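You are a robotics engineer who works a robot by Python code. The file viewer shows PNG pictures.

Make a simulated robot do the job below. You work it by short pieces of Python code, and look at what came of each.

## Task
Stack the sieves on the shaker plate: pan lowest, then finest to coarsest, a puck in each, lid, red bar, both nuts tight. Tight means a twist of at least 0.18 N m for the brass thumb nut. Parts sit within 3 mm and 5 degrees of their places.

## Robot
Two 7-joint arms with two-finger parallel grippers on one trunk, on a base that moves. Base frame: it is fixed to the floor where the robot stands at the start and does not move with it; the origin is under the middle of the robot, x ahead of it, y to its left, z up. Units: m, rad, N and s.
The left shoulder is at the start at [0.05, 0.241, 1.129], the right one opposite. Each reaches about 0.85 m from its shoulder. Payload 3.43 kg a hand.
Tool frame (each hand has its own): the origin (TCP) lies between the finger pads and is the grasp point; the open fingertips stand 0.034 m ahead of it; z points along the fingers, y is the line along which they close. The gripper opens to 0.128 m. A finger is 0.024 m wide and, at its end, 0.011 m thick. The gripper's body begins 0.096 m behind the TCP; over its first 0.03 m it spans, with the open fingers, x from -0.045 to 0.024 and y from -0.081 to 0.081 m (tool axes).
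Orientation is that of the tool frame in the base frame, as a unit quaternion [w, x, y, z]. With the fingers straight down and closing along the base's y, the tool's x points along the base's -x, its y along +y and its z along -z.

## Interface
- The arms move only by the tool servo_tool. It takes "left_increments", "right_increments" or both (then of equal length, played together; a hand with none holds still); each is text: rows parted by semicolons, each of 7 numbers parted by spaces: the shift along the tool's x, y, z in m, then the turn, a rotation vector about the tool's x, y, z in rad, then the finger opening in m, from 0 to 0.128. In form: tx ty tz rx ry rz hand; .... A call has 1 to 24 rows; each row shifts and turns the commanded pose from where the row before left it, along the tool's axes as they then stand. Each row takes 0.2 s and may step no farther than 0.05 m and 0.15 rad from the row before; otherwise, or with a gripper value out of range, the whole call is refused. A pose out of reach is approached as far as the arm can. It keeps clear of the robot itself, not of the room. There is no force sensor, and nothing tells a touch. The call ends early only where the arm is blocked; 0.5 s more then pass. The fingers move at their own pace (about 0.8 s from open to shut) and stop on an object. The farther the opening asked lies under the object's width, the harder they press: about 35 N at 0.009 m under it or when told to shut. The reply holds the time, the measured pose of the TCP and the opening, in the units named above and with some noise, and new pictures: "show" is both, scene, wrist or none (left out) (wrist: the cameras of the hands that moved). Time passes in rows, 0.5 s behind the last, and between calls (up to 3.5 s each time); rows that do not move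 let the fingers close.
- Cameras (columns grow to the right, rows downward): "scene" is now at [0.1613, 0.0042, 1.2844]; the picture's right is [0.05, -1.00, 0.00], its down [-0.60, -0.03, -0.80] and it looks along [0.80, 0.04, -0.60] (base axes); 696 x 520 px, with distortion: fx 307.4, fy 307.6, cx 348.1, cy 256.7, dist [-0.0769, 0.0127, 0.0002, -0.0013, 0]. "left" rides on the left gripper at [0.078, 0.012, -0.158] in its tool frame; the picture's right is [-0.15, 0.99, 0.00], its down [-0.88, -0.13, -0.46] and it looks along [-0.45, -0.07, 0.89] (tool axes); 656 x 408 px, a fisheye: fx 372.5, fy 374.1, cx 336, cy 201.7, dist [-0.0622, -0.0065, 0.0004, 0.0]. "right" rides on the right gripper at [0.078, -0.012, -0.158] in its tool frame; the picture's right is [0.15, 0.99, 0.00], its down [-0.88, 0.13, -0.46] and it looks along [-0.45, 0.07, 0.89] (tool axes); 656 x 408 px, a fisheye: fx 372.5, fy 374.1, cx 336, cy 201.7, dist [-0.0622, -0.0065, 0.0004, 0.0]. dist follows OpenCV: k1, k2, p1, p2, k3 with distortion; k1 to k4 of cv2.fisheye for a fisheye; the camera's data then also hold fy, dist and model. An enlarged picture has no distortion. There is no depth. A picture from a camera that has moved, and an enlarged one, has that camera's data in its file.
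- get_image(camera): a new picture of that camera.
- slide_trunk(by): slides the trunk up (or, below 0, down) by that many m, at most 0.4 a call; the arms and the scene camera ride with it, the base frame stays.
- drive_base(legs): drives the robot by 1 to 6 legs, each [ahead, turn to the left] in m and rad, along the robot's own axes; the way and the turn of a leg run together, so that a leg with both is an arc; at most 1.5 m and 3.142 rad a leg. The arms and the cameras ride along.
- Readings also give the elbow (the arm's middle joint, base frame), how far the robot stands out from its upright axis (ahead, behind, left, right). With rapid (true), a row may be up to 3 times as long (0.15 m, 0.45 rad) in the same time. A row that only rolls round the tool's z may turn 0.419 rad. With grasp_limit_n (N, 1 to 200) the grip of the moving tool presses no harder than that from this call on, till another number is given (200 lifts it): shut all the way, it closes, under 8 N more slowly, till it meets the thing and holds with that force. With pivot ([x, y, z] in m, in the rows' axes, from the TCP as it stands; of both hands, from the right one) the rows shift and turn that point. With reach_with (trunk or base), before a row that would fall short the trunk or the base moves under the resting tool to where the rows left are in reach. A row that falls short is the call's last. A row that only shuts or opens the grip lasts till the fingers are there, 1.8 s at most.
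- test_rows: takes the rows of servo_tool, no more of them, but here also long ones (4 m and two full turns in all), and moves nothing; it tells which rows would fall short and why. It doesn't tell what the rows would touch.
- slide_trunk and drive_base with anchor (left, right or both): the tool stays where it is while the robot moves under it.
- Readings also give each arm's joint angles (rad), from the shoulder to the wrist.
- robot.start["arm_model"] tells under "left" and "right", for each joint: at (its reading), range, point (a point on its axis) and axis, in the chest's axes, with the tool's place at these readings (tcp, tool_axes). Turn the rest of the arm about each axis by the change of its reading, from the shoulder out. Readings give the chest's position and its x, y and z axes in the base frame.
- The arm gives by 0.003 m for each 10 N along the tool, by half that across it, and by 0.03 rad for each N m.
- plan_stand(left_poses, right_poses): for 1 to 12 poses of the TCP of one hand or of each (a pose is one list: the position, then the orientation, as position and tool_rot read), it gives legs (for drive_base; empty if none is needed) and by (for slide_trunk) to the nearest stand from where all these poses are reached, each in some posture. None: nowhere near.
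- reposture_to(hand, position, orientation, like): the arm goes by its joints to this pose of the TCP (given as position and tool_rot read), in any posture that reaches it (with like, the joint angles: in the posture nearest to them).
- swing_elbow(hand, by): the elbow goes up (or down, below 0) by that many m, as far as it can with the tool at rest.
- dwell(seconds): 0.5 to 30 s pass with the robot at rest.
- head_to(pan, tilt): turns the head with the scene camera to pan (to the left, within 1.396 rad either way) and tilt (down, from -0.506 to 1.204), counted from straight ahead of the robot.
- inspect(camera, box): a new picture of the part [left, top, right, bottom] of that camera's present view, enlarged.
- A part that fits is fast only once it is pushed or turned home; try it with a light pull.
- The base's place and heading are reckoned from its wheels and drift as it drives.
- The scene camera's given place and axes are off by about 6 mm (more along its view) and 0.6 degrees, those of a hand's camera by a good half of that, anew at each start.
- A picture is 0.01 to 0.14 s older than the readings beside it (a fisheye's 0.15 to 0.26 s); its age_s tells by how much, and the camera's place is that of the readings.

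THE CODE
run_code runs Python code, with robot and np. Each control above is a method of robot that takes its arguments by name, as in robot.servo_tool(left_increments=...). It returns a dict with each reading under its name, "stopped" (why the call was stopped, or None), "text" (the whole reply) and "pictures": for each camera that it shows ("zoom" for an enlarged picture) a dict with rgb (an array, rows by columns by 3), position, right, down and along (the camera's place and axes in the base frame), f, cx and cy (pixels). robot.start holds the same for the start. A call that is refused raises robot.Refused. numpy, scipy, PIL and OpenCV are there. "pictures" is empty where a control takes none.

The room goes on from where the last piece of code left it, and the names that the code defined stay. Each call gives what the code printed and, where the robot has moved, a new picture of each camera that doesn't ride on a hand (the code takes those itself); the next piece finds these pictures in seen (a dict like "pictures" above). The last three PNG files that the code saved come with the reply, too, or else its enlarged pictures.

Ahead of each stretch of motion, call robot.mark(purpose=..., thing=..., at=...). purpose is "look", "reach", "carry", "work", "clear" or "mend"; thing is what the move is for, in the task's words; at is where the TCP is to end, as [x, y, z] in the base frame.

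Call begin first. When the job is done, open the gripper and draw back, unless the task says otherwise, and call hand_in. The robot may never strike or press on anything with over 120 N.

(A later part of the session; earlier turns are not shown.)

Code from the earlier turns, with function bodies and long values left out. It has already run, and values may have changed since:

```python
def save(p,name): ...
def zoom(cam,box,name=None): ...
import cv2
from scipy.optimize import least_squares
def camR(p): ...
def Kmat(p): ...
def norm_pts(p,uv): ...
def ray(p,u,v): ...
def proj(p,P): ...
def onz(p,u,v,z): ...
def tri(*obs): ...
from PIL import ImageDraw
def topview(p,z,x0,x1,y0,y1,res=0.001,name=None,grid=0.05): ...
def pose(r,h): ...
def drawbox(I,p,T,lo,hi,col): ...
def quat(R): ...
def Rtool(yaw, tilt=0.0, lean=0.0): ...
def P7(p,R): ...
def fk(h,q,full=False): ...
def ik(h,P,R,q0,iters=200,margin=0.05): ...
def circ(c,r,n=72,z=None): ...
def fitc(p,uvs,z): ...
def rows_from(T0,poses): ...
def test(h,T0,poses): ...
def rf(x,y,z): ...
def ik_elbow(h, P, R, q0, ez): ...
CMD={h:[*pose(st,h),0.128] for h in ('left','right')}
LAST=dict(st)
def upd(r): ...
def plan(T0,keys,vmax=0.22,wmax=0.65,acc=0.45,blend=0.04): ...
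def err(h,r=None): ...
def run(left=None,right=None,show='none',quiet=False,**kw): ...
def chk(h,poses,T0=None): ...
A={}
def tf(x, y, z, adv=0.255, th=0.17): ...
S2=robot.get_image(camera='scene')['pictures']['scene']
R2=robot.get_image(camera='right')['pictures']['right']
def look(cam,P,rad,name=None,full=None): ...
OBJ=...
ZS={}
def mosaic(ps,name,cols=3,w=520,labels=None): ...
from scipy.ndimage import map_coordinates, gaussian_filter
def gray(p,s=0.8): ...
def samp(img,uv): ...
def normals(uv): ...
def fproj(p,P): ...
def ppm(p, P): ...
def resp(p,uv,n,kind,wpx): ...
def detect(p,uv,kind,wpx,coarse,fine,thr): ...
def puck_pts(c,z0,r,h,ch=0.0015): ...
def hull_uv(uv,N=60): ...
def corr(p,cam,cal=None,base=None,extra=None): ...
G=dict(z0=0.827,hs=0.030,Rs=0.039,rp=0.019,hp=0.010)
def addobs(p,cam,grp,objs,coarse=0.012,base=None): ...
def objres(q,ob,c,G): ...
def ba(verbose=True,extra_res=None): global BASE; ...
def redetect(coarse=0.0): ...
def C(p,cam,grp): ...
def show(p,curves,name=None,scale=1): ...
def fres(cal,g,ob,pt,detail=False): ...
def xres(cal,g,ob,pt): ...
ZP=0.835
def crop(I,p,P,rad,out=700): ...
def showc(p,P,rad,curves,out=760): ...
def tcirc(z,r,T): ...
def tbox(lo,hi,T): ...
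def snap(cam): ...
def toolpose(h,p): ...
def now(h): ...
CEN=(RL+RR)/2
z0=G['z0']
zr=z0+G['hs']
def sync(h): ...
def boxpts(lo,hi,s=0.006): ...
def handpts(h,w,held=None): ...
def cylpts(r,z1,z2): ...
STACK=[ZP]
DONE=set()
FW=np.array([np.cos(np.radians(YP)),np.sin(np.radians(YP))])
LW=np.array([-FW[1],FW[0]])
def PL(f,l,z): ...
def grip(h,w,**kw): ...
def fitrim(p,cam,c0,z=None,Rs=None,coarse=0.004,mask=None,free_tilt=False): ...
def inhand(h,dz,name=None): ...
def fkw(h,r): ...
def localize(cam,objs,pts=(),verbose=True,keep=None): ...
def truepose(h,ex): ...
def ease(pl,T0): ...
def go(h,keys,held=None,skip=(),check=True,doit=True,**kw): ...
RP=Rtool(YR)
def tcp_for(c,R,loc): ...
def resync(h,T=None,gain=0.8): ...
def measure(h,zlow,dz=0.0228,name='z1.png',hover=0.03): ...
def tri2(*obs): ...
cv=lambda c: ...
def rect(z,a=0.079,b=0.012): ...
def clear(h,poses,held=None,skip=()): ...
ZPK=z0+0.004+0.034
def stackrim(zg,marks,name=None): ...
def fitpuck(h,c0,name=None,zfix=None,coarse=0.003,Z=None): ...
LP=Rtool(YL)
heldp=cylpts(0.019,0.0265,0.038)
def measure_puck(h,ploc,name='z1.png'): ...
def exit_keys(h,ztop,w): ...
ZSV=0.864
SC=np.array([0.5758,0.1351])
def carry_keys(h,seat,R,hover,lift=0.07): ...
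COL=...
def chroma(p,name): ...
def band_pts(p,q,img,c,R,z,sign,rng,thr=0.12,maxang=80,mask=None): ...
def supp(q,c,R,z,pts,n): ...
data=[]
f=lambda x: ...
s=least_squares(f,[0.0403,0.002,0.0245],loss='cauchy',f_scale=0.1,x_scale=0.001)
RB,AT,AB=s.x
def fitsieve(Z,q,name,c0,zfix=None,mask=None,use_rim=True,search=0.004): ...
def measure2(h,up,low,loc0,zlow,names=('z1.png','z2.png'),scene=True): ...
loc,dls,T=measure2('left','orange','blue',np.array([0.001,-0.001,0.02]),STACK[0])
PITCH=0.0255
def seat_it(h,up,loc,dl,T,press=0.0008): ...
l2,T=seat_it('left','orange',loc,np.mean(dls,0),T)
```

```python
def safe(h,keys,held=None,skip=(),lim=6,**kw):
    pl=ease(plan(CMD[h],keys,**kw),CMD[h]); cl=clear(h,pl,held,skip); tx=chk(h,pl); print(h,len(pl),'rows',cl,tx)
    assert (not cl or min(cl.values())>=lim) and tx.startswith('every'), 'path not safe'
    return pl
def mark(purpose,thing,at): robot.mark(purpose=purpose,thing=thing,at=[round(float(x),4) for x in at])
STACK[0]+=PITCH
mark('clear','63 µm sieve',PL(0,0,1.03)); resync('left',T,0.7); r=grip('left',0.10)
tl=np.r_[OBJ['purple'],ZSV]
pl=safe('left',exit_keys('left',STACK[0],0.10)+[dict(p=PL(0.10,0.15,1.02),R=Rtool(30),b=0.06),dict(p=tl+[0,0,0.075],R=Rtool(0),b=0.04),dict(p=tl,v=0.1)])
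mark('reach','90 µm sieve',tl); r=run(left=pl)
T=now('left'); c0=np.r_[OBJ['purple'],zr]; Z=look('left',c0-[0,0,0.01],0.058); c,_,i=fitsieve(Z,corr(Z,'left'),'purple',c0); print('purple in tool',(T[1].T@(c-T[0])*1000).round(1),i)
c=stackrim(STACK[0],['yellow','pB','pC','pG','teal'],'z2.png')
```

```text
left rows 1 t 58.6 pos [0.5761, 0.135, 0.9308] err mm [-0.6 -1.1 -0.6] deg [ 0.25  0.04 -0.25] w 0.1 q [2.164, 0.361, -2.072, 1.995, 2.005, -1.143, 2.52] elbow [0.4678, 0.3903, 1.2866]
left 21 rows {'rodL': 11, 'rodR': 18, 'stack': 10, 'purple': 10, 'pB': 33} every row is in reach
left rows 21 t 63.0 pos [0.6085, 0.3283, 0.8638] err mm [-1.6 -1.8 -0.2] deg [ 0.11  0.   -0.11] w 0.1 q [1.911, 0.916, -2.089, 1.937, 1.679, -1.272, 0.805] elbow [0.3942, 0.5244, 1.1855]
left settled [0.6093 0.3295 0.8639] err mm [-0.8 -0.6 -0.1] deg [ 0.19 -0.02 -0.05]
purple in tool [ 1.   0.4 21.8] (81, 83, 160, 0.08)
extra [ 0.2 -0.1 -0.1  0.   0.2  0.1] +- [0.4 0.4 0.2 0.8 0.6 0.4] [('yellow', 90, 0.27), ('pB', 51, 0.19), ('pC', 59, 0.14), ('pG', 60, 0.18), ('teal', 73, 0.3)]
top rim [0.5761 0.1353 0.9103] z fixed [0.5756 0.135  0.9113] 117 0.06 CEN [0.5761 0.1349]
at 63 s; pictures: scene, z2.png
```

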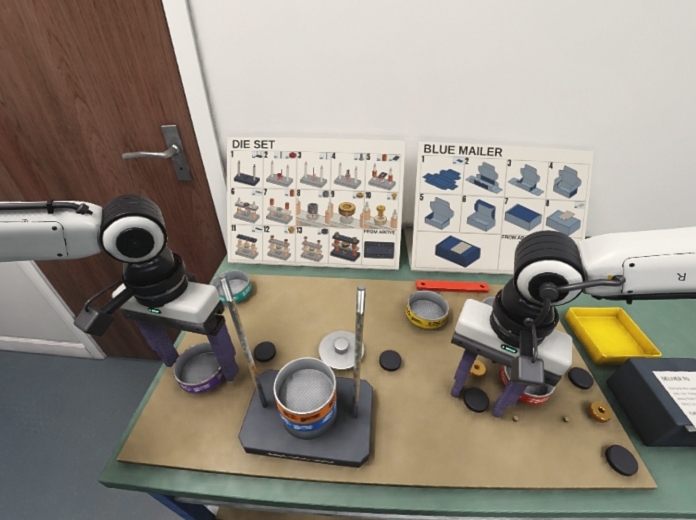

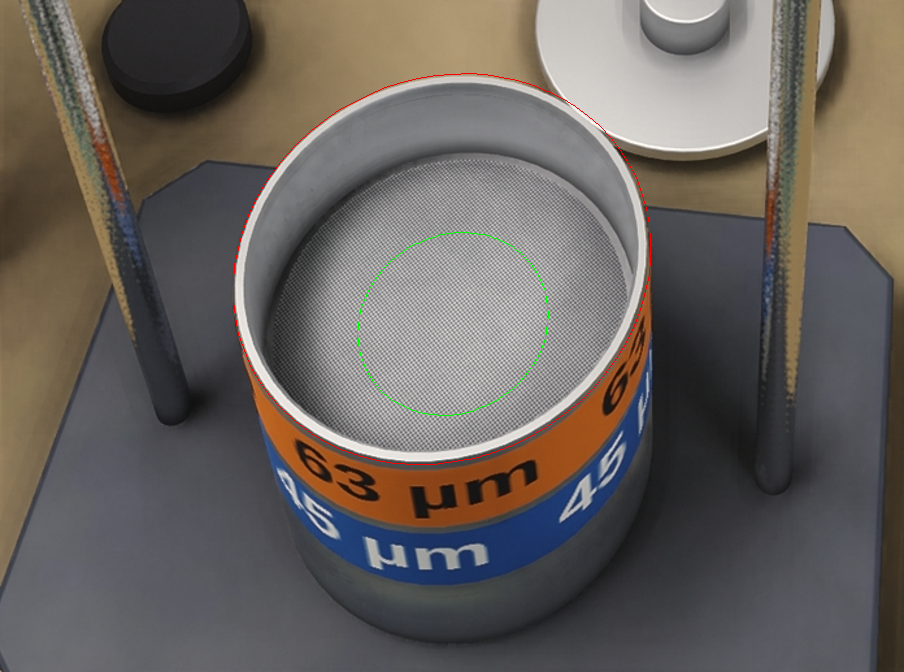

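```python
MESH=0.0248; STACK[0]=0.911; SC=np.array([0.5758,0.1351])
def puck_carry(h,name,ploc,via=None):
    R=RP if h=='right' else LP
    resync(h,None,0.7); mark('reach','puck',CMD[h][0]); r=grip(h,0.032); assert 0.035<r[h+'_width']<0.039; DONE.add(name)
    seat=tcp_for([*SC,STACK[0]-MESH],R,ploc); keys=carry_keys(h,seat,R,0.036,0.06)
    if via: keys[1:1]=via
    pl=safe(h,keys,heldp); mark('carry','puck',seat); return run(**{h:pl})
def measure_puck(h,top,ploc,name='z1.png'):
    T=now(h); Z=look(h,[*SC,STACK[0]-0.005],0.055); q=corr(Z,h)
    c,pts,i=fitsieve(Z,q,top,[*SC,STACK[0]],search=0.004)
    cp,n2,e2=fitpuck(h,T[0]+T[1]@ploc,zfix=(T[0]+T[1]@ploc)[2],coarse=0.002)
    loc=T[1].T@(cp-T[0]); print('rim',c,i,'puck',cp,n2,e2,'in tool',(loc*1000).round(1))
    show(q,[circ(c,G['Rs']),circ(cp+[0,0,G['hp']],0.017)],name)
    dl=c[:2]-cp[:2]; dlt=c[:2]-(T[0]+T[1]@[0,0,0.03])[:2]; print('delta puck',(dl*1000).round(1),'delta tool',(dlt*1000).round(1),'puck bottom above rim',round((cp[2]-c[2])*1000,1))
    return dl,cp[2]-c[2],T
ploc=np.array([0.0008,0,0.0362])
r=puck_carry('right','pD',ploc,via=[dict(p=PL(0.12,-0.13,1.01),R=Rtool(-45),b=0.06)])
dl,hh,T=measure_puck('right','orange',ploc)
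```

```text
right rows 1 t 63.8 pos [0.6486, -0.1119, 0.8503] err mm [-0.   0.2  0.3] deg [-0.11  0.02 -0.04] w 0.0366 q [1.946, 0.724, -2.168, 2.014, -1.452, 1.152, -1.47] elbow [0.563, -0.3729, 1.2071]
right 17 rows {'rodL': 34, 'rodR': 12, 'stack': 9, 'red': 24, 'n1': 15, 'pegs': 27} every row is in reach
right rows 17 t 67.7 pos [0.5765, 0.1324, 0.9588] err mm [ 0.3 -2.   0.4] deg [ 0.04 -0.16  0.07] w 0.0366 q [2.155, -0.028, -1.95, 1.637, -0.97, 1.204, -0.466] elbow [0.5603, -0.1482, 1.2911]
right settled [0.5763 0.1326 0.9585] err mm [ 0.1 -1.8  0.1] deg [-0.01 -0.06  0.04]
rim [0.5763 0.1354 0.9102] (98, 100, 125, 0.06) puck [0.576  0.1329 0.9223] 109 0.08 in tool [ 0.4 -0.1 36.2]
delta puck [0.3 2.4] delta tool [-0.   2.8] puck bottom above rim 12.1
at 68 s; pictures: scene, z1.png
```

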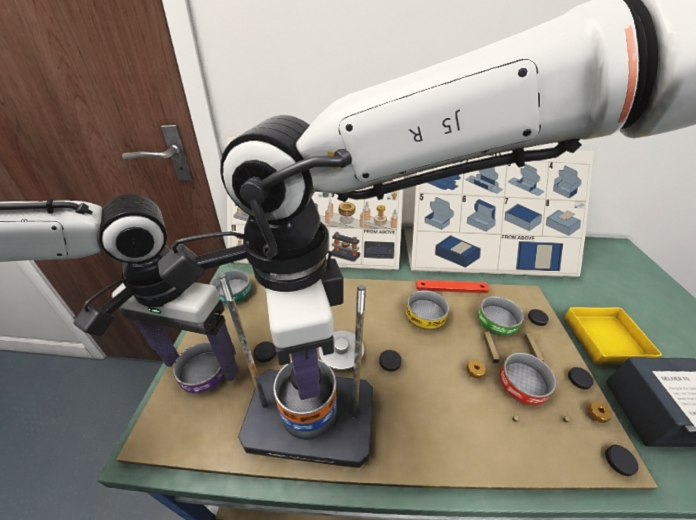

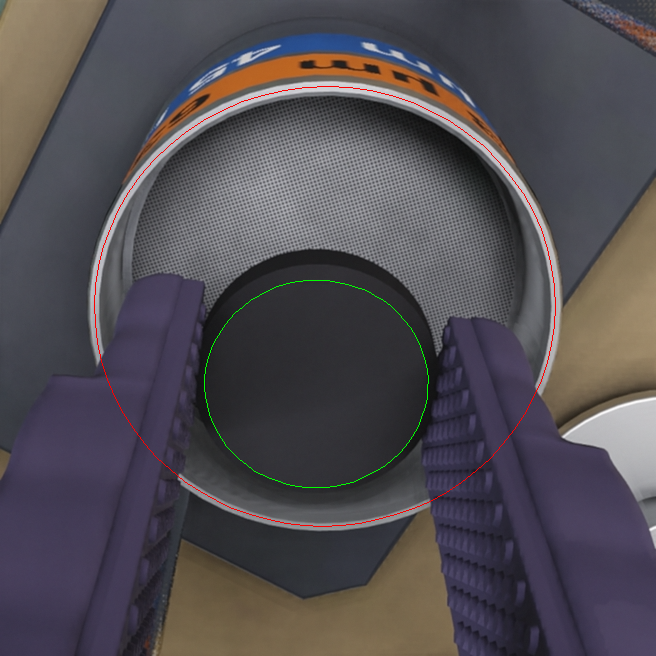

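```python
def puck_set(h,top,dl,hh):
    p=CMD[h][0]+np.r_[dl,0]; d=hh+MESH-0.0012
    r=go(h,[dict(p=p+[0,0,-0.012],v=0.08,b=0.004),dict(p=p+[0,0,-d],v=0.05)],check=False)
    T=now(h); Z=look(h,[*SC,STACK[0]-0.005],0.055); q=corr(Z,h); c,pts,i=fitsieve(Z,q,top,[*SC,STACK[0]],search=0.003); l=T[1].T@(c-T[0]); print('rim in tool',(l*1000).round(1),i); show(q,[circ(c,G['Rs'])],'z1.png')
    assert np.hypot(*l[:2])<0.0035 and l[2]<0.0175
    mark('clear','puck',PL(0,0,max(1.03,STACK[0]+0.075))); resync(h,T,0.6); r=grip(h,0.042)
def sieve_reach(h,name,label,via,R,w=0.10):
    tl=np.r_[OBJ[name],ZSV]
    pl=safe(h,exit_keys(h,STACK[0],w)+via+[dict(p=tl+[0,0,0.075],R=R,b=0.04),dict(p=tl,v=0.1)],skip=['stack'])
    mark('reach',label,tl); r=run(**{h:pl})
    T=now(h); c0=np.r_[OBJ[name],zr]; Z=look(h,c0-[0,0,0.01],0.058); c,_,i=fitsieve(Z,corr(Z,h),name,c0); l=T[1].T@(c-T[0]); print(name,'in tool',(l*1000).round(1),i); return l
puck_set('right','orange',dl,hh)
LOCY=sieve_reach('right','yellow','125 µm sieve',[],RP)
c=stackrim(STACK[0],['pB','pG','teal'],'z2.png'); print(fitpuck('scene',[*SC,c[2]-0.025],coarse=0.004))
```

```text
right rows 5 t 69.0 pos [0.5755, 0.1364, 0.9243] err mm [-0.9 -0.4  1.6] deg [ 0.04 -0.16  0.07] w 0.0366 q [2.101, -0.056, -1.997, 1.649, -1.025, 1.138, -0.436] elbow [0.5683, -0.141, 1.2781]
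right settled [0.5759 0.1352 0.9247] err mm [-0.5 -1.6  2. ] deg [ 0.08 -0.01  0.01]
rim in tool [ 0.4 -0.3 14.1] (97, 100, 112, 0.08)
right rows 1 t 70.2 pos [0.5758, 0.1365, 0.9243] err mm [-0.2  0.3  0.5] deg [ 0.04 -0.16  0.07] w 0.0421 q [2.101, -0.056, -1.997, 1.648, -1.025, 1.138, -0.436] elbow [0.5683, -0.141, 1.2781]
right 17 rows {'rodL': 13, 'rodR': 13, 'yellow': 10} every row is in reach
right rows 17 t 73.9 pos [0.8179, -0.0354, 0.8641] err mm [ 0.6 -1.   0.1] deg [0.12 0.2  0.07] w 0.1004 q [1.787, 0.264, -2.115, 1.079, -1.136, 1.26, -1.213] elbow [0.612, -0.236, 1.1823]
right settled [ 0.8189 -0.0351  0.8639] err mm [ 1.6 -0.8 -0.1] deg [-0.    0.09  0.21]
yellow in tool [ 1.9  0.6 21.1] (98, 100, 156, 0.07)
extra [ 0.2 -0.2 -0.3  0.1 -0.   0.1] +- [0.5 0.5 0.2 0.8 0.7 0.5] [('pB', 53, 0.19), ('pG', 60, 0.18), ('teal', 73, 0.37)]
top rim [0.5758 0.135  0.911 ] z fixed [0.5758 0.135  0.911 ] 117 0.04 CEN [0.5761 0.1349]
(array([0.5764, 0.1351, 0.8857]), 114, 0.05)
at 74 s; pictures: scene, z1.png, z2.png
```

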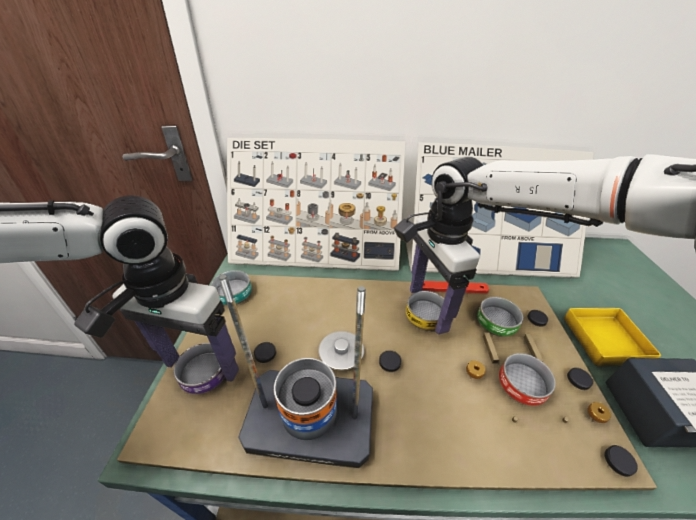

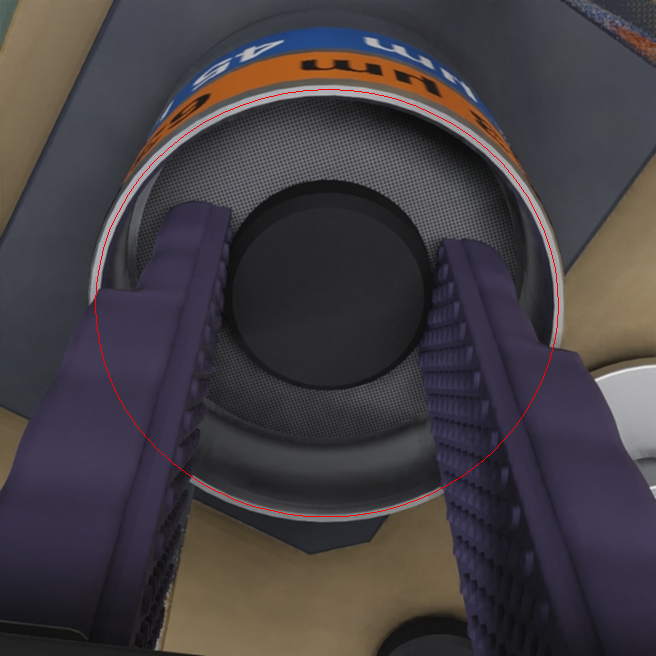

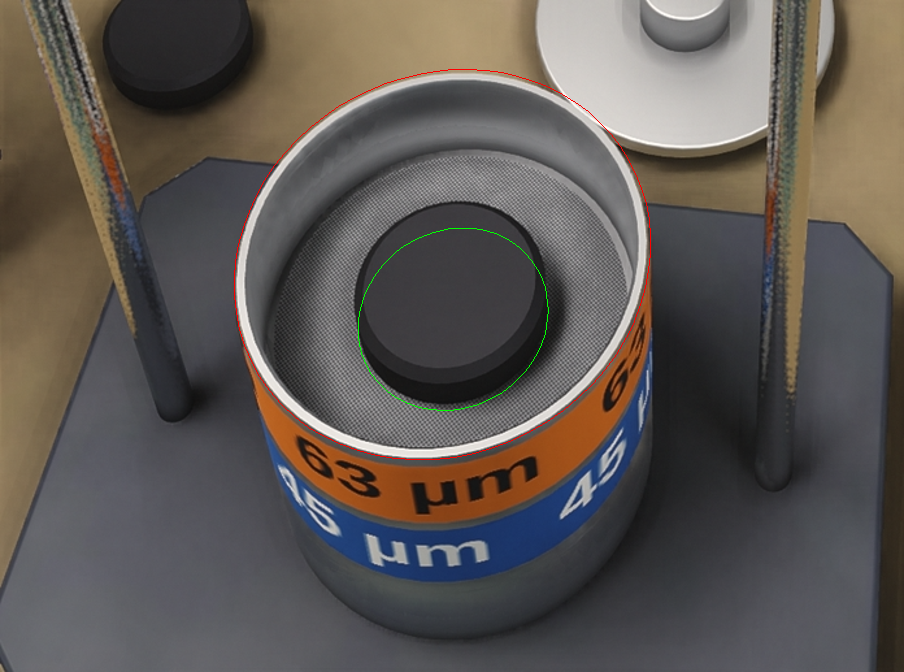

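```python
def sieve_carry(h,name,low,label,loc,via=None,R=None):
    R=R if R is not None else (RP if h=='right' else LP)
    resync(h,None,0.7); mark('reach',label,CMD[h][0]); r=grip(h,0.074); assert 0.078<r[h+'_width']<0.082; DONE.add(name)
    loc=np.array([loc[0],-0.0009 if h=='left' else -0.0001,loc[2]-0.0006]); held=cylpts(0.04,loc[2],loc[2]+0.032)
    seat=tcp_for([*SC,STACK[0]+PITCH],R,loc); keys=carry_keys(h,seat,R,0.03)
    if via: keys[1:1]=via
    pl=safe(h,keys,held); mark('carry',label,seat); run(**{h:pl})
    return measure2(h,name,low,loc,STACK[0])
loc,dls,T=sieve_carry('left','purple','orange','90 µm sieve',[0.001,0,0.0218],via=[dict(p=PL(0.115,0.15,1.015),R=Rtool(30),b=0.06)])
```

```text
left rows 1 t 75.0 pos [0.6088, 0.3298, 0.8641] err mm [-0.8  0.4  0.1] deg [ 0.11 -0.11 -0.11] w 0.0796 q [1.908, 0.916, -2.089, 1.936, 1.676, -1.269, 0.805] elbow [0.3965, 0.522, 1.1871]
left 19 rows {'rodL': 11, 'rodR': 23, 'stack': 23} every row is in reach
left rows 19 t 79.1 pos [0.5742, 0.137, 0.9881] err mm [-1.   0.7  0.4] deg [ 0.04 -0.25 -0.25] w 0.0796 q [2.241, 0.41, -1.977, 1.965, 2.11, -1.271, 2.471] elbow [0.4523, 0.4012, 1.3]
left settled [0.5763 0.1381 0.9871] err mm [ 1.1  1.7 -0.6] deg [-0.03 -0.08 -0.12]
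left held [0.5769 0.1366 0.9676] (89, 97, 149, 0.1) lower [0.5782 0.1348 0.911 ] (98, 100, 0, 0.07) delta mm [ 1.3 -1.8]
scene held [0.574  0.137  0.9676] (65, 67, 94, 0.07) lower [0.5759 0.1353 0.911 ] (93, 100, 0, 0.11) delta mm [ 1.9 -1.7]
in tool [ 1.2 -1.  19.5]
at 79 s; pictures: scene, z1.png, z2.png
```

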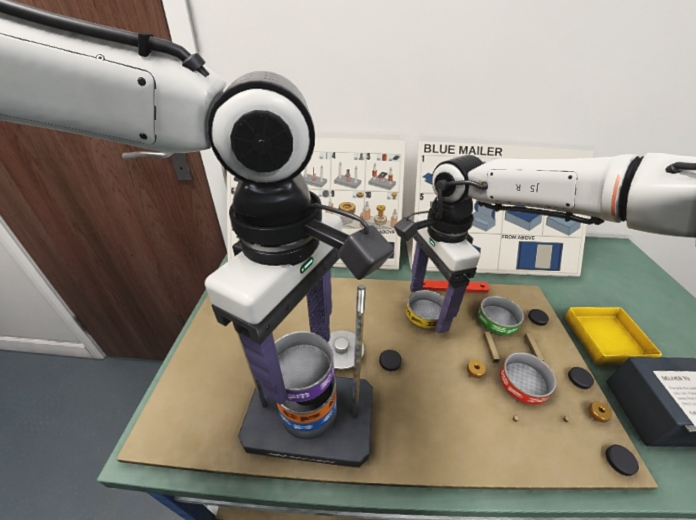

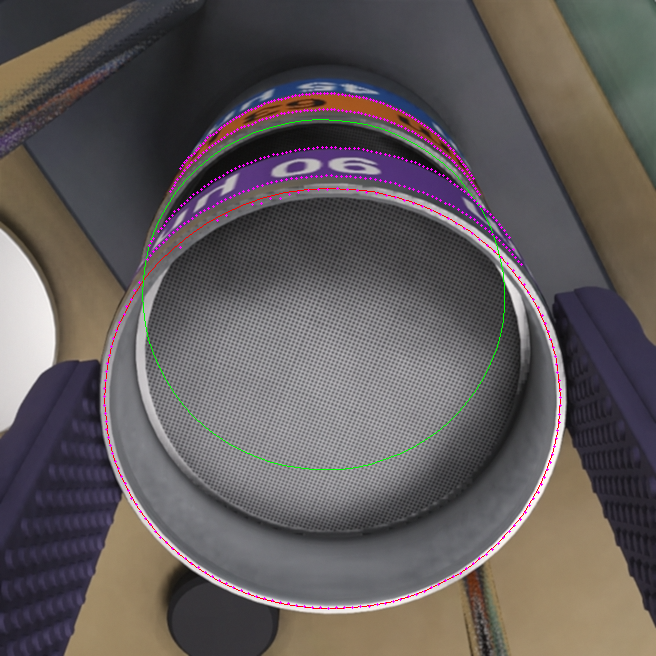

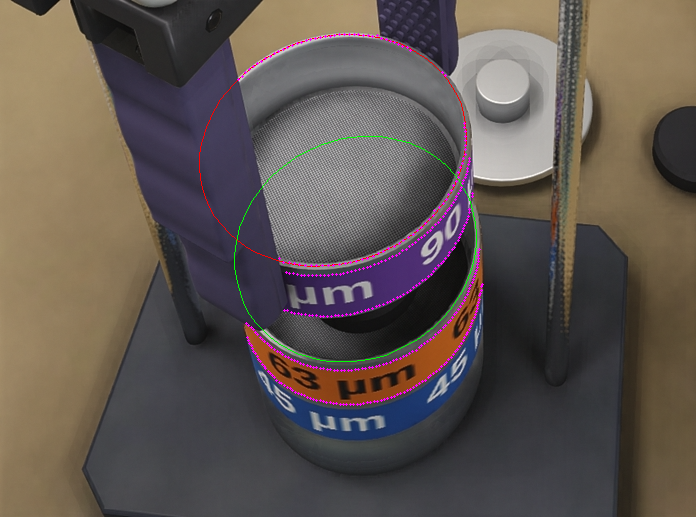

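```python
l2,T=seat_it('left','purple',loc,np.mean(dls,0),T)
```

```text
left rows 5 t 80.2 pos [0.5758, 0.1364, 0.9561] err mm [-1.   1.8  0.8] deg [ 0.14 -0.18 -0.25] w 0.0796 q [2.196, 0.384, -2.033, 1.984, 2.051, -1.194, 2.498] elbow [0.4655, 0.3953, 1.2924]
left settled [0.5771 0.1371 0.9569] err mm [0.3 2.6 1.7] deg [ 0.07 -0.07 -0.12]
shift in hand mm [ 0.  -0.  -0.1] rim [0.5777 0.1358 0.9375] expected rim z 0.9365
scene rim [0.576  0.1358 0.9359] (65, 66, 96, 0.07)
at 80 s; pictures: scene, z2.png
```

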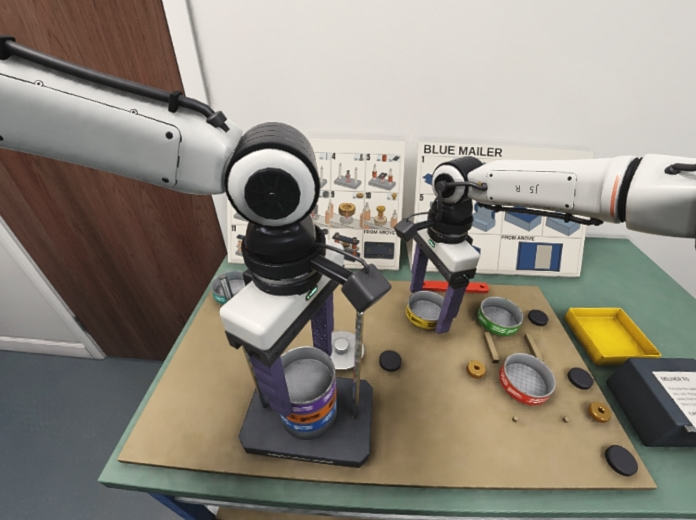

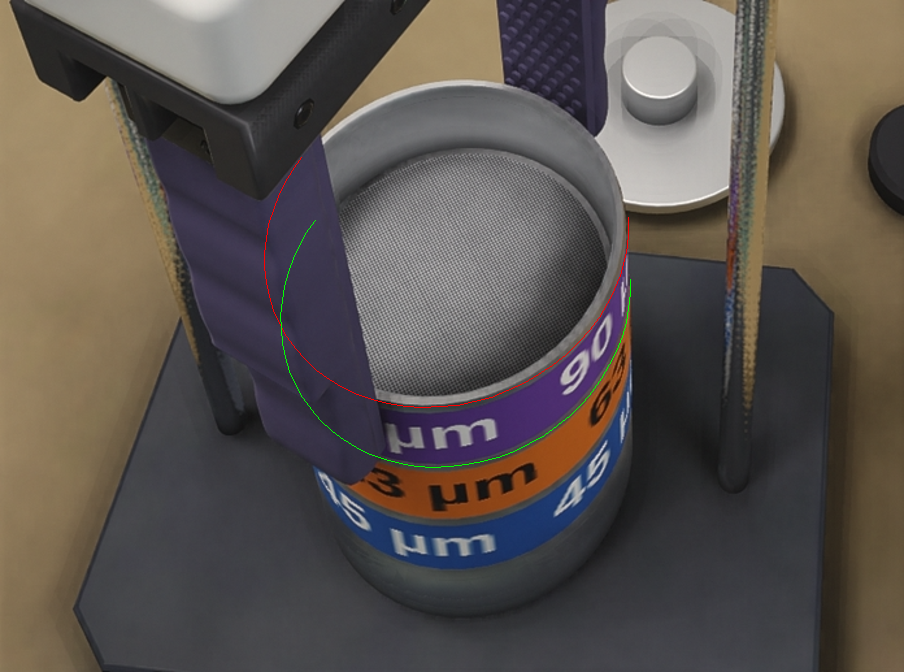

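```python
def sieve_release(h,label,T):
    STACK[0]+=PITCH; mark('clear',label,PL(0,0,max(1.03,STACK[0]+0.075))); resync(h,T,0.7); grip(h,0.10)
def puck_reach(h,name,via,R,w=0.054):
    tl=np.r_[OBJ[name],ZPK]
    pl=safe(h,exit_keys(h,STACK[0],0.10)+[dict(v_,w=w) for v_ in via]+[dict(p=tl+[0,0,0.065],R=R,w=w,b=0.04),dict(p=tl,v=0.08)])
    mark('reach','puck',tl); r=run(**{h:pl})
    T=now(h); c,n,e=fitpuck(h,[*OBJ[name],z0],'z1.png',zfix=z0); zt=(T[0][2]+r[h+'_position'][2])/2; l=T[1].T@(c-T[0]); print(name,c,n,e,'in tool',(l*1000).round(1),'TCP above board',round((zt-z0)*1000,1))
    return np.array([l[0],-0.0009 if h=='left' else 0,zt-z0-0.0005])
sieve_release('left','90 µm sieve',T)
ploc=puck_reach('left','pB',[dict(p=np.r_[OBJ['pB']+[0.015,0],1.0],R=LP,b=0.05)],LP)
c=stackrim(STACK[0],['pG','teal','red','pF'],'z2.png')
```

```text
left rows 1 t 81.0 pos [0.5758, 0.1364, 0.9539] err mm [-0.8  0.3 -2.2] deg [ 0.23 -0.12 -0.25] w 0.0997 q [2.194, 0.382, -2.035, 1.984, 2.049, -1.192, 2.498] elbow [0.4655, 0.3953, 1.2924]
left 15 rows {'rodL': 11, 'rodR': 34, 'stack': 10, 'pB': 8} every row is in reach
left rows 15 t 84.2 pos [0.6674, 0.243, 0.8492] err mm [-1.7 -1.6 -1.5] deg [ 0.14 -0.18 -0.25] w 0.0543 q [1.913, 0.527, -2.176, 1.695, 1.836, -1.126, 2.143] elbow [0.4792, 0.4396, 1.2076]
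left settled [0.6708 0.2442 0.8508] err mm [ 1.7 -0.4  0.1] deg [-0.02 -0.15 -0.27]
pB [0.6706 0.2429 0.8127] 116 0.18 in tool [ 1.4 -0.1 38.1] TCP above board 37.3
extra [ 0.2 -0.1 -0.2 -0.1  0.  -0. ] +- [0.5 0.5 0.2 0.8 0.7 0.5] [('pG', 60, 0.22), ('teal', 27, 0.22), ('red', 90, 0.21), ('pF', 60, 0.35)]
top rim [0.5765 0.1357 0.935 ] z fixed [0.5758 0.1353 0.9365] 120 0.07 CEN [0.5761 0.1349]
at 84 s; pictures: scene, z1.png, z2.png
```

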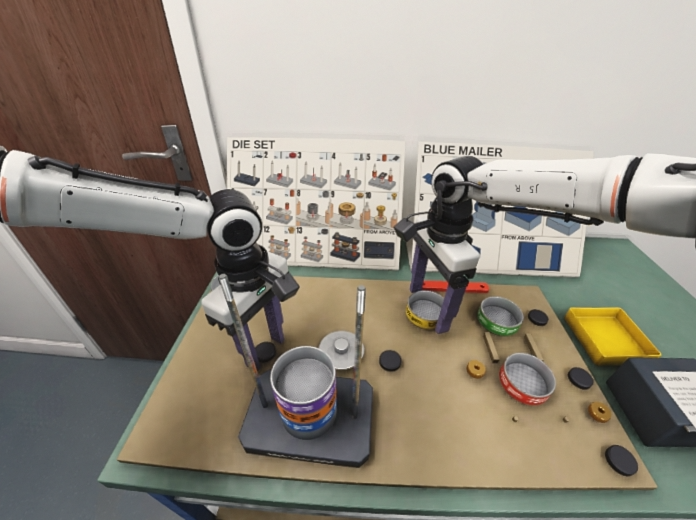

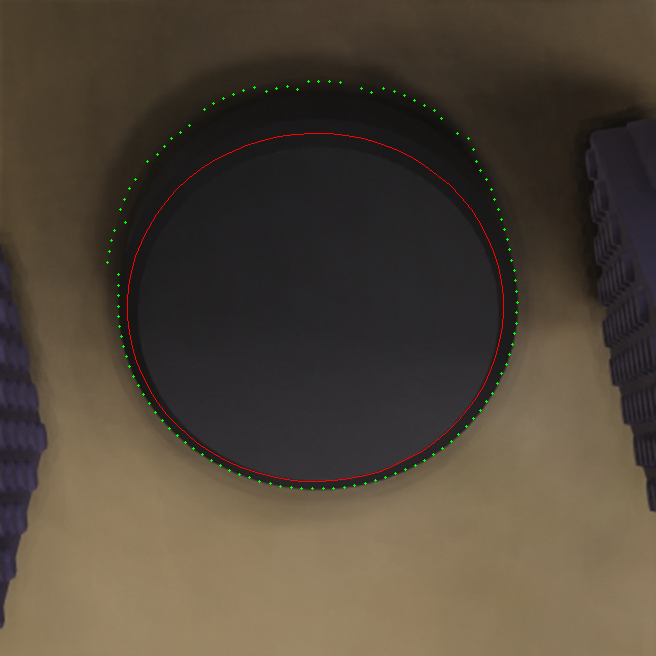

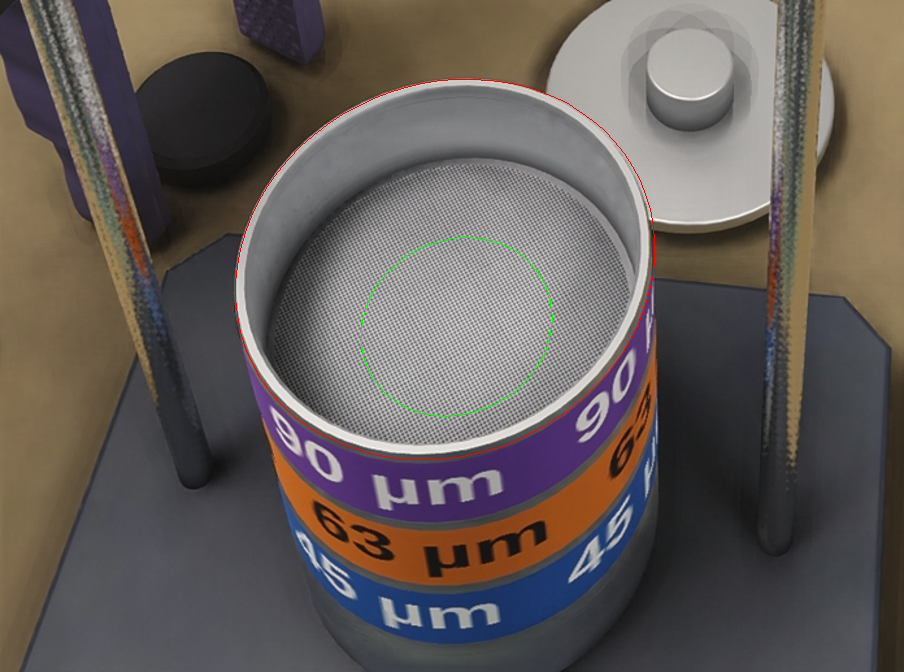

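```python
STACK[0]=0.9361
_clear2=clear
def clear(h,poses,held=None,skip=()):
    out=_clear2(h,poses,held,skip); m=9
    for (p,R,w) in poses:
        if p[2]>0.92: continue
        X=handpts(h,w,held)@R.T+p; D=X[:,:2]-CEN
        a=np.hypot(np.maximum(np.abs(D@FW)-0.061,0),np.maximum(np.abs(D@LW)-0.093,0)); m=min(m,np.hypot(a,np.maximum(X[:,2]-ZP,0)).min())
    if m<0.03: out['plate']=round(m*1000)
    return out
r=puck_carry('left','pB',ploc,via=[dict(p=np.r_[OBJ['pB']+[0.025,-0.01],1.005],b=0.05)])
dl,hh,T=measure_puck('left','purple',ploc)
```

```text
left rows 1 t 85.1 pos [0.6674, 0.243, 0.8491] err mm [-1.7 -0.9 -1.1] deg [ 0.14 -0.18 -0.25] w 0.0366 q [1.913, 0.527, -2.176, 1.695, 1.836, -1.126, 2.142] elbow [0.4792, 0.4396, 1.2076]
left 13 rows {'rodL': 11, 'rodR': 34, 'stack': 10, 'plate': 12} every row is in reach
left rows 13 t 88.0 pos [0.5753, 0.1353, 0.983] err mm [-0.  -1.4 -1.1] deg [ 0.14 -0.18 -0.25] w 0.0366 q [2.238, 0.401, -1.986, 1.965, 2.107, -1.258, 2.473] elbow [0.4526, 0.3996, 1.3033]
left settled [0.5758 0.1368 0.9841] err mm [ 0.5  0.1 -0. ] deg [-0.01 -0.04 -0.31]
rim [0.5786 0.1351 0.9359] (89, 94, 126, 0.06) puck [0.577  0.1372 0.9473] 119 0.04 in tool [-0.7 -0.9 36.8]
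delta puck [ 1.6 -2.1] delta tool [ 2.7 -1.7] puck bottom above rim 11.4
at 88 s; pictures: scene, z1.png
```

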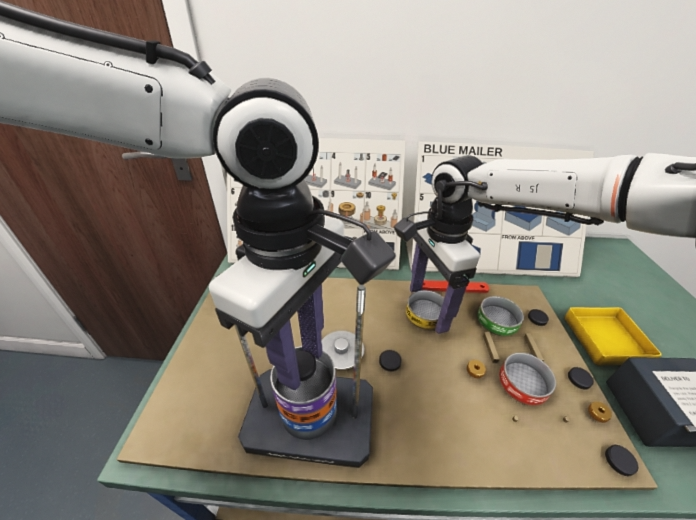

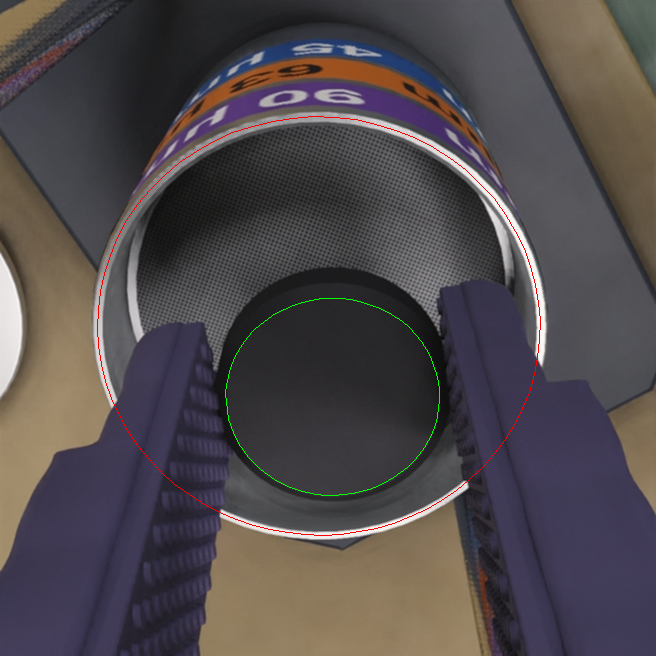

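```python
puck_set('left','purple',dl+[0,0.0003],hh)
LOCT=sieve_reach('left','teal','180 µm sieve',[],Rtool(50))
c=stackrim(STACK[0],['pG','red','pF'],'z2.png'); print(fitpuck('scene',[*SC,c[2]-0.025],coarse=0.004))
```

```text
left rows 5 t 89.2 pos [0.5771, 0.1348, 0.9498] err mm [ 0.1 -0.1  0.6] deg [ 0.14 -0.18 -0.25] w 0.0366 q [2.178, 0.38, -2.03, 1.986, 2.032, -1.19, 2.508] elbow [0.466, 0.3957, 1.2873]
left settled [0.5778 0.1358 0.9499] err mm [0.8 0.9 0.8] deg [-0.01 -0.06 -0.14]
rim in tool [ 0.1 -0.7 13.7] (88, 93, 113, 0.06)
left rows 1 t 90.2 pos [0.577, 0.1351, 0.95] err mm [-0.3 -0.   0.4] deg [ 0.14 -0.18 -0.25] w 0.0417 q [2.178, 0.382, -2.028, 1.986, 2.032, -1.19, 2.508] elbow [0.466, 0.3957, 1.2873]
left 17 rows {'rodL': 12, 'rodR': 28, 'teal': 10} every row is in reach
left rows 17 t 93.8 pos [0.7972, 0.3727, 0.8624] err mm [-1.7 -0.8 -1.6] deg [ 0.1  -0.21  0.05] w 0.1004 q [1.712, 0.428, -2.051, 0.85, 1.953, -1.347, 1.079] elbow [0.5028, 0.4128, 1.1587]
left settled [0.7992 0.3733 0.8642] err mm [ 0.3 -0.2  0.2] deg [-0.06 -0.08  0.16]
teal in tool [-0.6  0.2 21.8] (85, 100, 156, 0.06)
extra [ 0.2 -0.1 -0.1 -0.1  0.   0. ] +- [0.5 0.5 0.6 0.8 0.8 0.8] [('pG', 60, 0.23), ('red', 90, 0.21), ('pF', 60, 0.35)]
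top rim [0.5766 0.1352 0.9356] z fixed [0.5763 0.135  0.9361] 120 0.05 CEN [0.5761 0.1349]
(array([0.5748, 0.1348, 0.9145]), 115, 0.11)
at 94 s; pictures: scene, z1.png, z2.png
```

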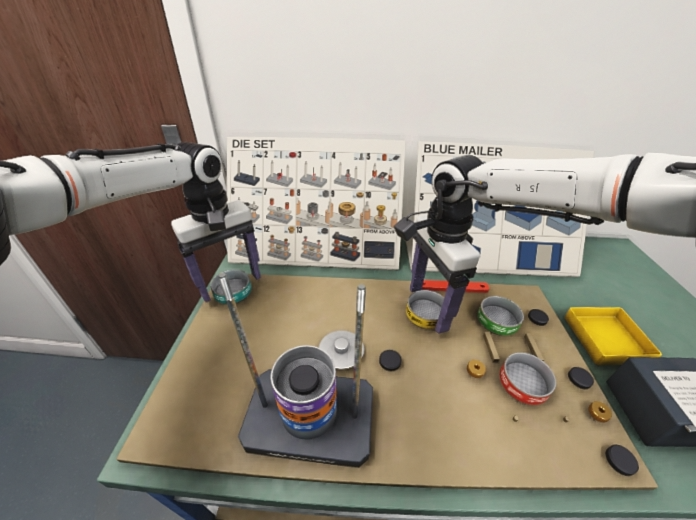

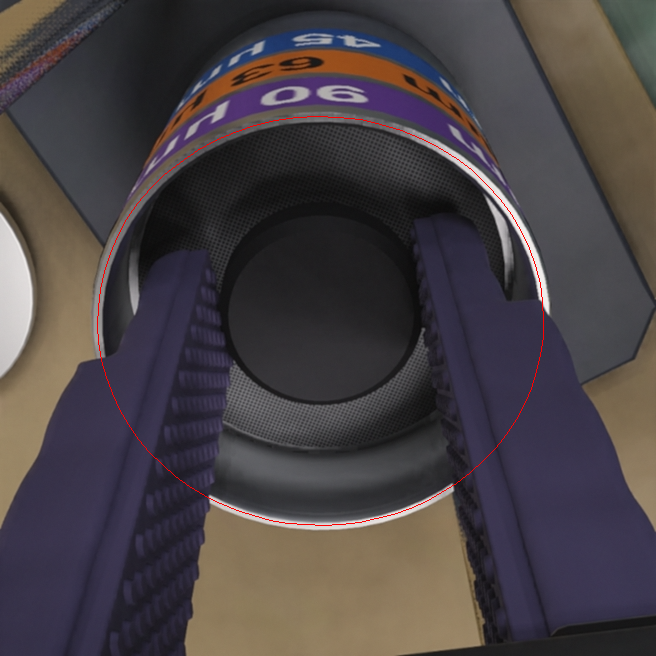

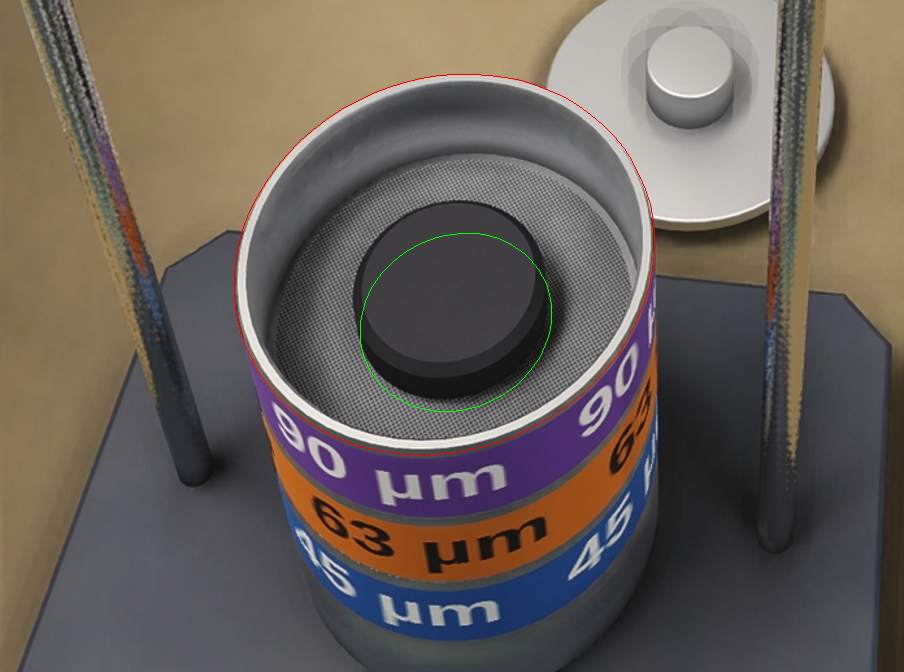

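```python
SC=np.array([0.5761,0.1351])
loc,dls,T=sieve_carry('right','yellow','purple','125 µm sieve',LOCY-[0,0,0.001])
```

```text
right rows 1 t 94.9 pos [0.8188, -0.0363, 0.8647] err mm [ 0.6 -1.2  0.4] deg [0.12 0.2  0.07] w 0.0791 q [1.792, 0.264, -2.114, 1.08, -1.134, 1.265, -1.211] elbow [0.6141, -0.236, 1.1805]
right 13 rows {'rodL': 23, 'rodR': 20, 'stack': 24} every row is in reach
right rows 13 t 97.7 pos [0.5749, 0.1344, 1.0098] err mm [-2.1  0.9 -1.3] deg [0.12 0.2  0.07] w 0.0791 q [2.218, -0.003, -1.876, 1.587, -0.901, 1.316, -0.503] elbow [0.5533, -0.1587, 1.3101]
right settled [0.5757 0.1339 1.0098] err mm [-1.4  0.4 -1.3] deg [0.11 0.23 0.09]
right held [0.5748 0.1352 0.989 ] (99, 100, 138, 0.07) lower [0.5764 0.1368 0.9361] (83, 95, 0, 0.07) delta mm [1.6 1.6]
scene held [0.5745 0.1346 0.989 ] (73, 61, 114, 0.09) lower [0.5764 0.1353 0.9361] (93, 95, 0, 0.06) delta mm [1.8 0.7]
in tool [ 1.5 -0.1 20.8]
at 98 s; pictures: scene, z1.png, z2.png
```

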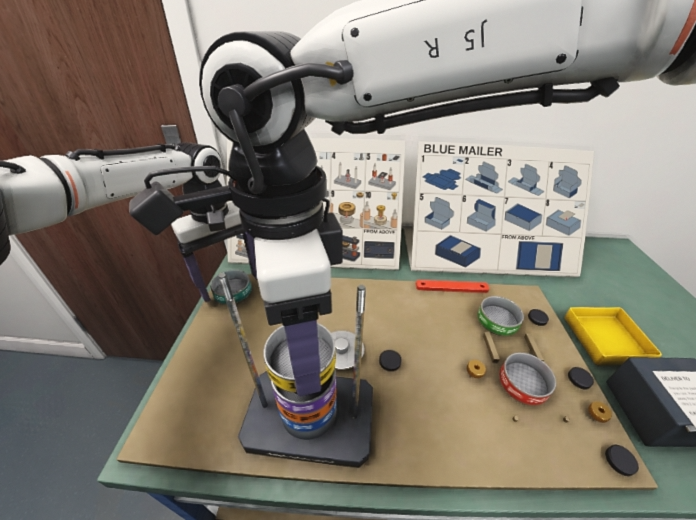

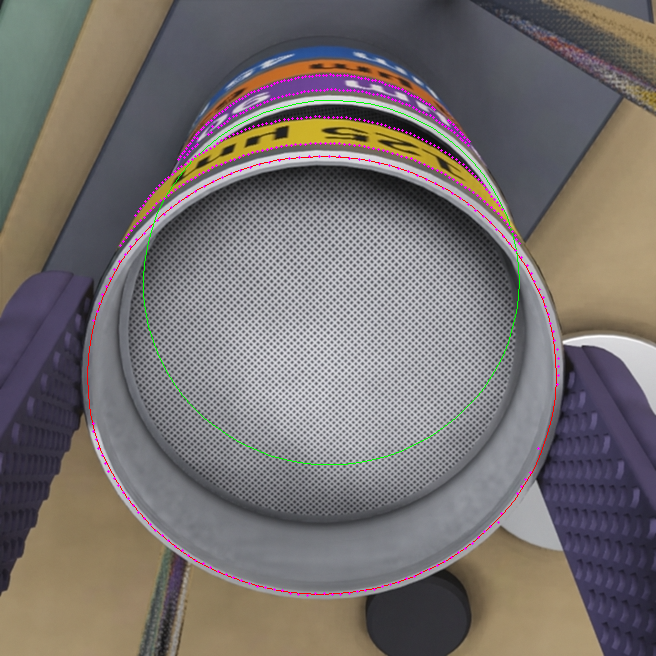

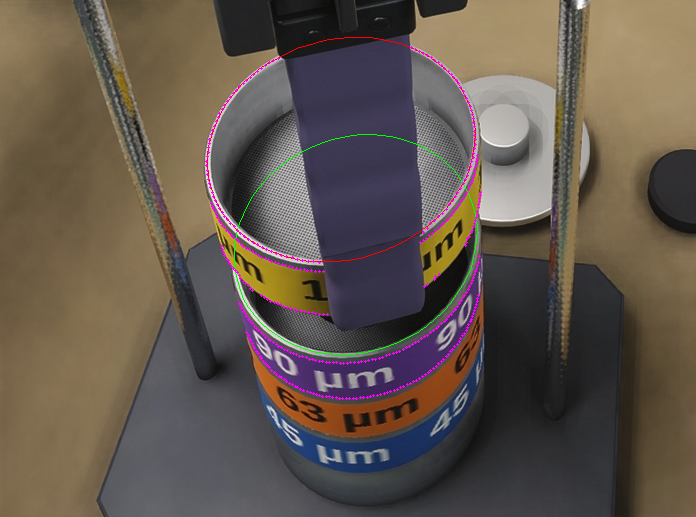

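```python
def seated(l2,loc,T):
    z=(T[0]+T[1]@l2)[2]; assert abs(l2[2]-loc[2])<0.0015 and z<STACK[0]+PITCH+0.003,'not seated'
l2,T=seat_it('right','yellow',loc,np.mean(dls,0),T); seated(l2,loc,T)
sieve_release('right','125 µm sieve',T)
ploc=puck_reach('right','pC',[dict(p=np.r_[OBJ['pC']+[0.008,0],1.0],R=RP,b=0.05)],RP)
c=stackrim(STACK[0],['pG','red','pF'],'z2.png')
```

```text
right rows 5 t 98.8 pos [0.5769, 0.1349, 0.9811] err mm [-1.9  0.3 -1.8] deg [0.06 0.1  0.07] w 0.0791 q [2.175, -0.017, -1.911, 1.606, -0.944, 1.262, -0.485] elbow [0.5589, -0.1528, 1.2999]
right settled [0.5773 0.1348 0.9829] err mm [-1.5  0.2  0. ] deg [0.09 0.1  0.22]
shift in hand mm [ 0.  -0.  -0.1] rim [0.5765 0.1362 0.9622] expected rim z 0.9616
scene rim [0.577  0.1359 0.9614] (75, 74, 98, 0.1)
right rows 1 t 99.6 pos [0.5769, 0.1349, 0.9811] err mm [-0.7  0.1 -1.2] deg [0.12 0.2  0.17] w 0.1002 q [2.175, -0.017, -1.911, 1.606, -0.944, 1.262, -0.485] elbow [0.5589, -0.1528, 1.2999]
right 15 rows {'rodL': 34, 'rodR': 11, 'stack': 9, 'pC': 8, 'lid': 23, 'plate': 30} every row is in reach
right rows 15 t 103.0 pos [0.695, 0.0273, 0.8509] err mm [-0.4  0.6  0.2] deg [ 0.1  -0.06  0.17] w 0.054 q [1.901, 0.232, -2.152, 1.567, -1.21, 1.094, -0.749] elbow [0.6049, -0.2298, 1.2171]
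right settled [0.6958 0.0284 0.8516] err mm [0.4 1.7 1. ] deg [ 0.23 -0.09  0.22]
pC [0.6957 0.0283 0.8127] 120 0.08 in tool [-0.2 -0.3 39. ] TCP above board 38.6
extra [ 0.2 -0.  -0.  -0.1  0.1 -0. ] +- [0.5 0.5 0.6 0.8 0.8 0.8] [('pG', 60, 0.22), ('red', 90, 0.23), ('pF', 60, 0.22)]
top rim [0.5774 0.1358 0.9598] z fixed [0.5764 0.1352 0.9616] 120 0.06 CEN [0.5761 0.1349]
at 103 s; pictures: scene, z1.png, z2.png
```

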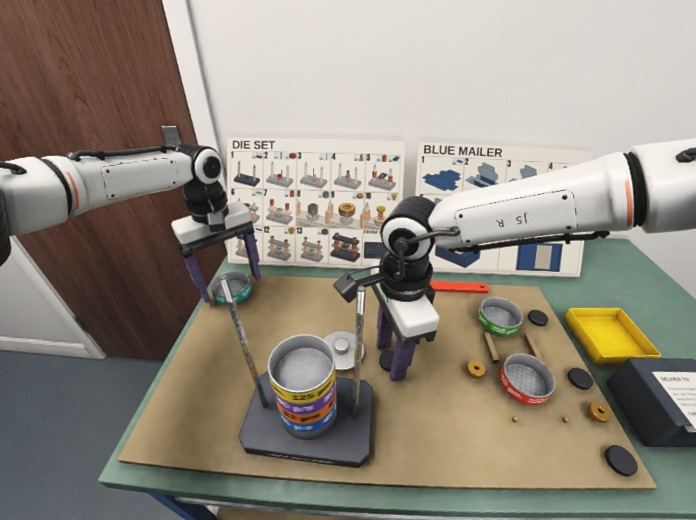

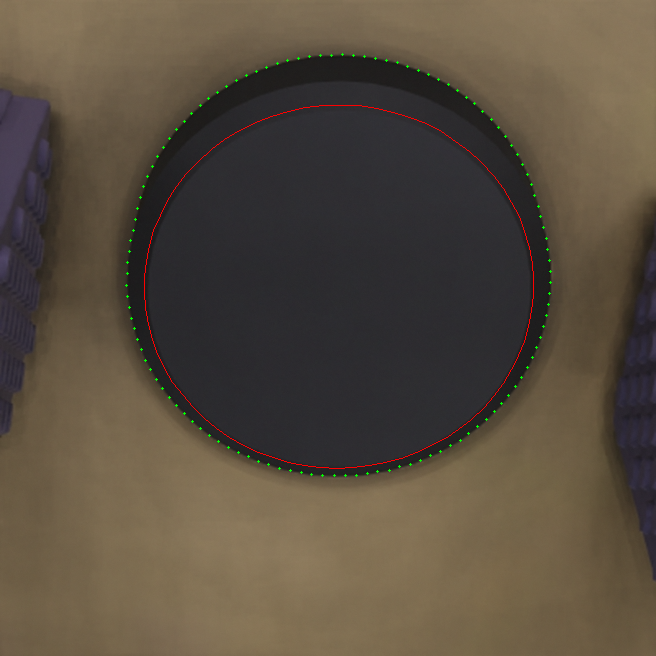

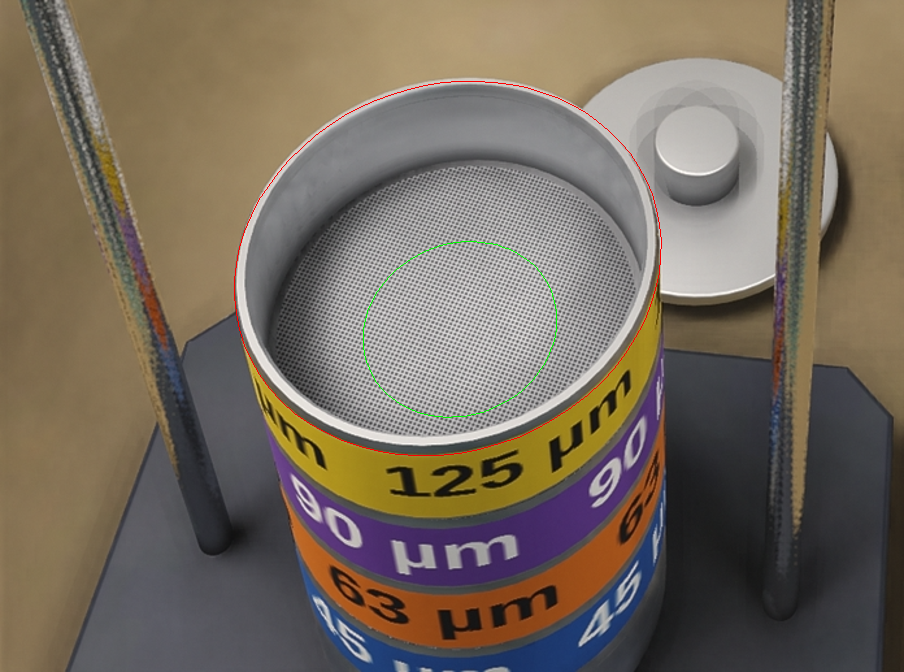

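```python
STACK[0]=0.9612; SC=np.array([0.5764,0.1353]); PITCH=0.0253
r=puck_carry('right','pC',ploc,via=[dict(p=np.r_[OBJ['pC']+[0.015,0.01],1.01],b=0.05)])
dl,hh,T=measure_puck('right','yellow',ploc)
topview(C(R2,'right','r2'),z0-0.008,0.52,0.95,-0.52,-0.15,res=0.0005,name='z2.png')
topview(C(S2,'scene','s2'),z0-0.008,0.52,0.95,-0.52,-0.15,res=0.0005,name='z3.png')
```

```text
right rows 1 t 103.7 pos [0.695, 0.0274, 0.851] err mm [-0.4 -0.1 -0.1] deg [ 0.1  -0.06  0.17] w 0.0367 q [1.901, 0.232, -2.152, 1.569, -1.21, 1.094, -0.747] elbow [0.6049, -0.2298, 1.2171]
right 12 rows {'rodR': 24, 'stack': 11, 'lid': 24, 'plate': 29} every row is in reach
right rows 12 t 106.3 pos [0.5768, 0.1372, 1.0108] err mm [0.5 1.7 0.3] deg [-0.35  0.08  0.07] w 0.0366 q [2.215, -0.019, -1.878, 1.562, -0.897, 1.325, -0.51] elbow [0.547, -0.152, 1.3103]
right settled [0.5775 0.1363 1.0113] err mm [1.2 0.8 0.8] deg [-0.29  0.21  0.08]
rim [0.5774 0.1343 0.957 ] (99, 100, 123, 0.08) puck [0.5773 0.1359 0.9732] 95 0.04 in tool [-0.1 -0.1 38.1]
delta puck [ 0.1 -1.6] delta tool [ 0.  -1.8] puck bottom above rim 16.1
at 106 s; pictures: scene, z1.png, z2.png, z3.png
```

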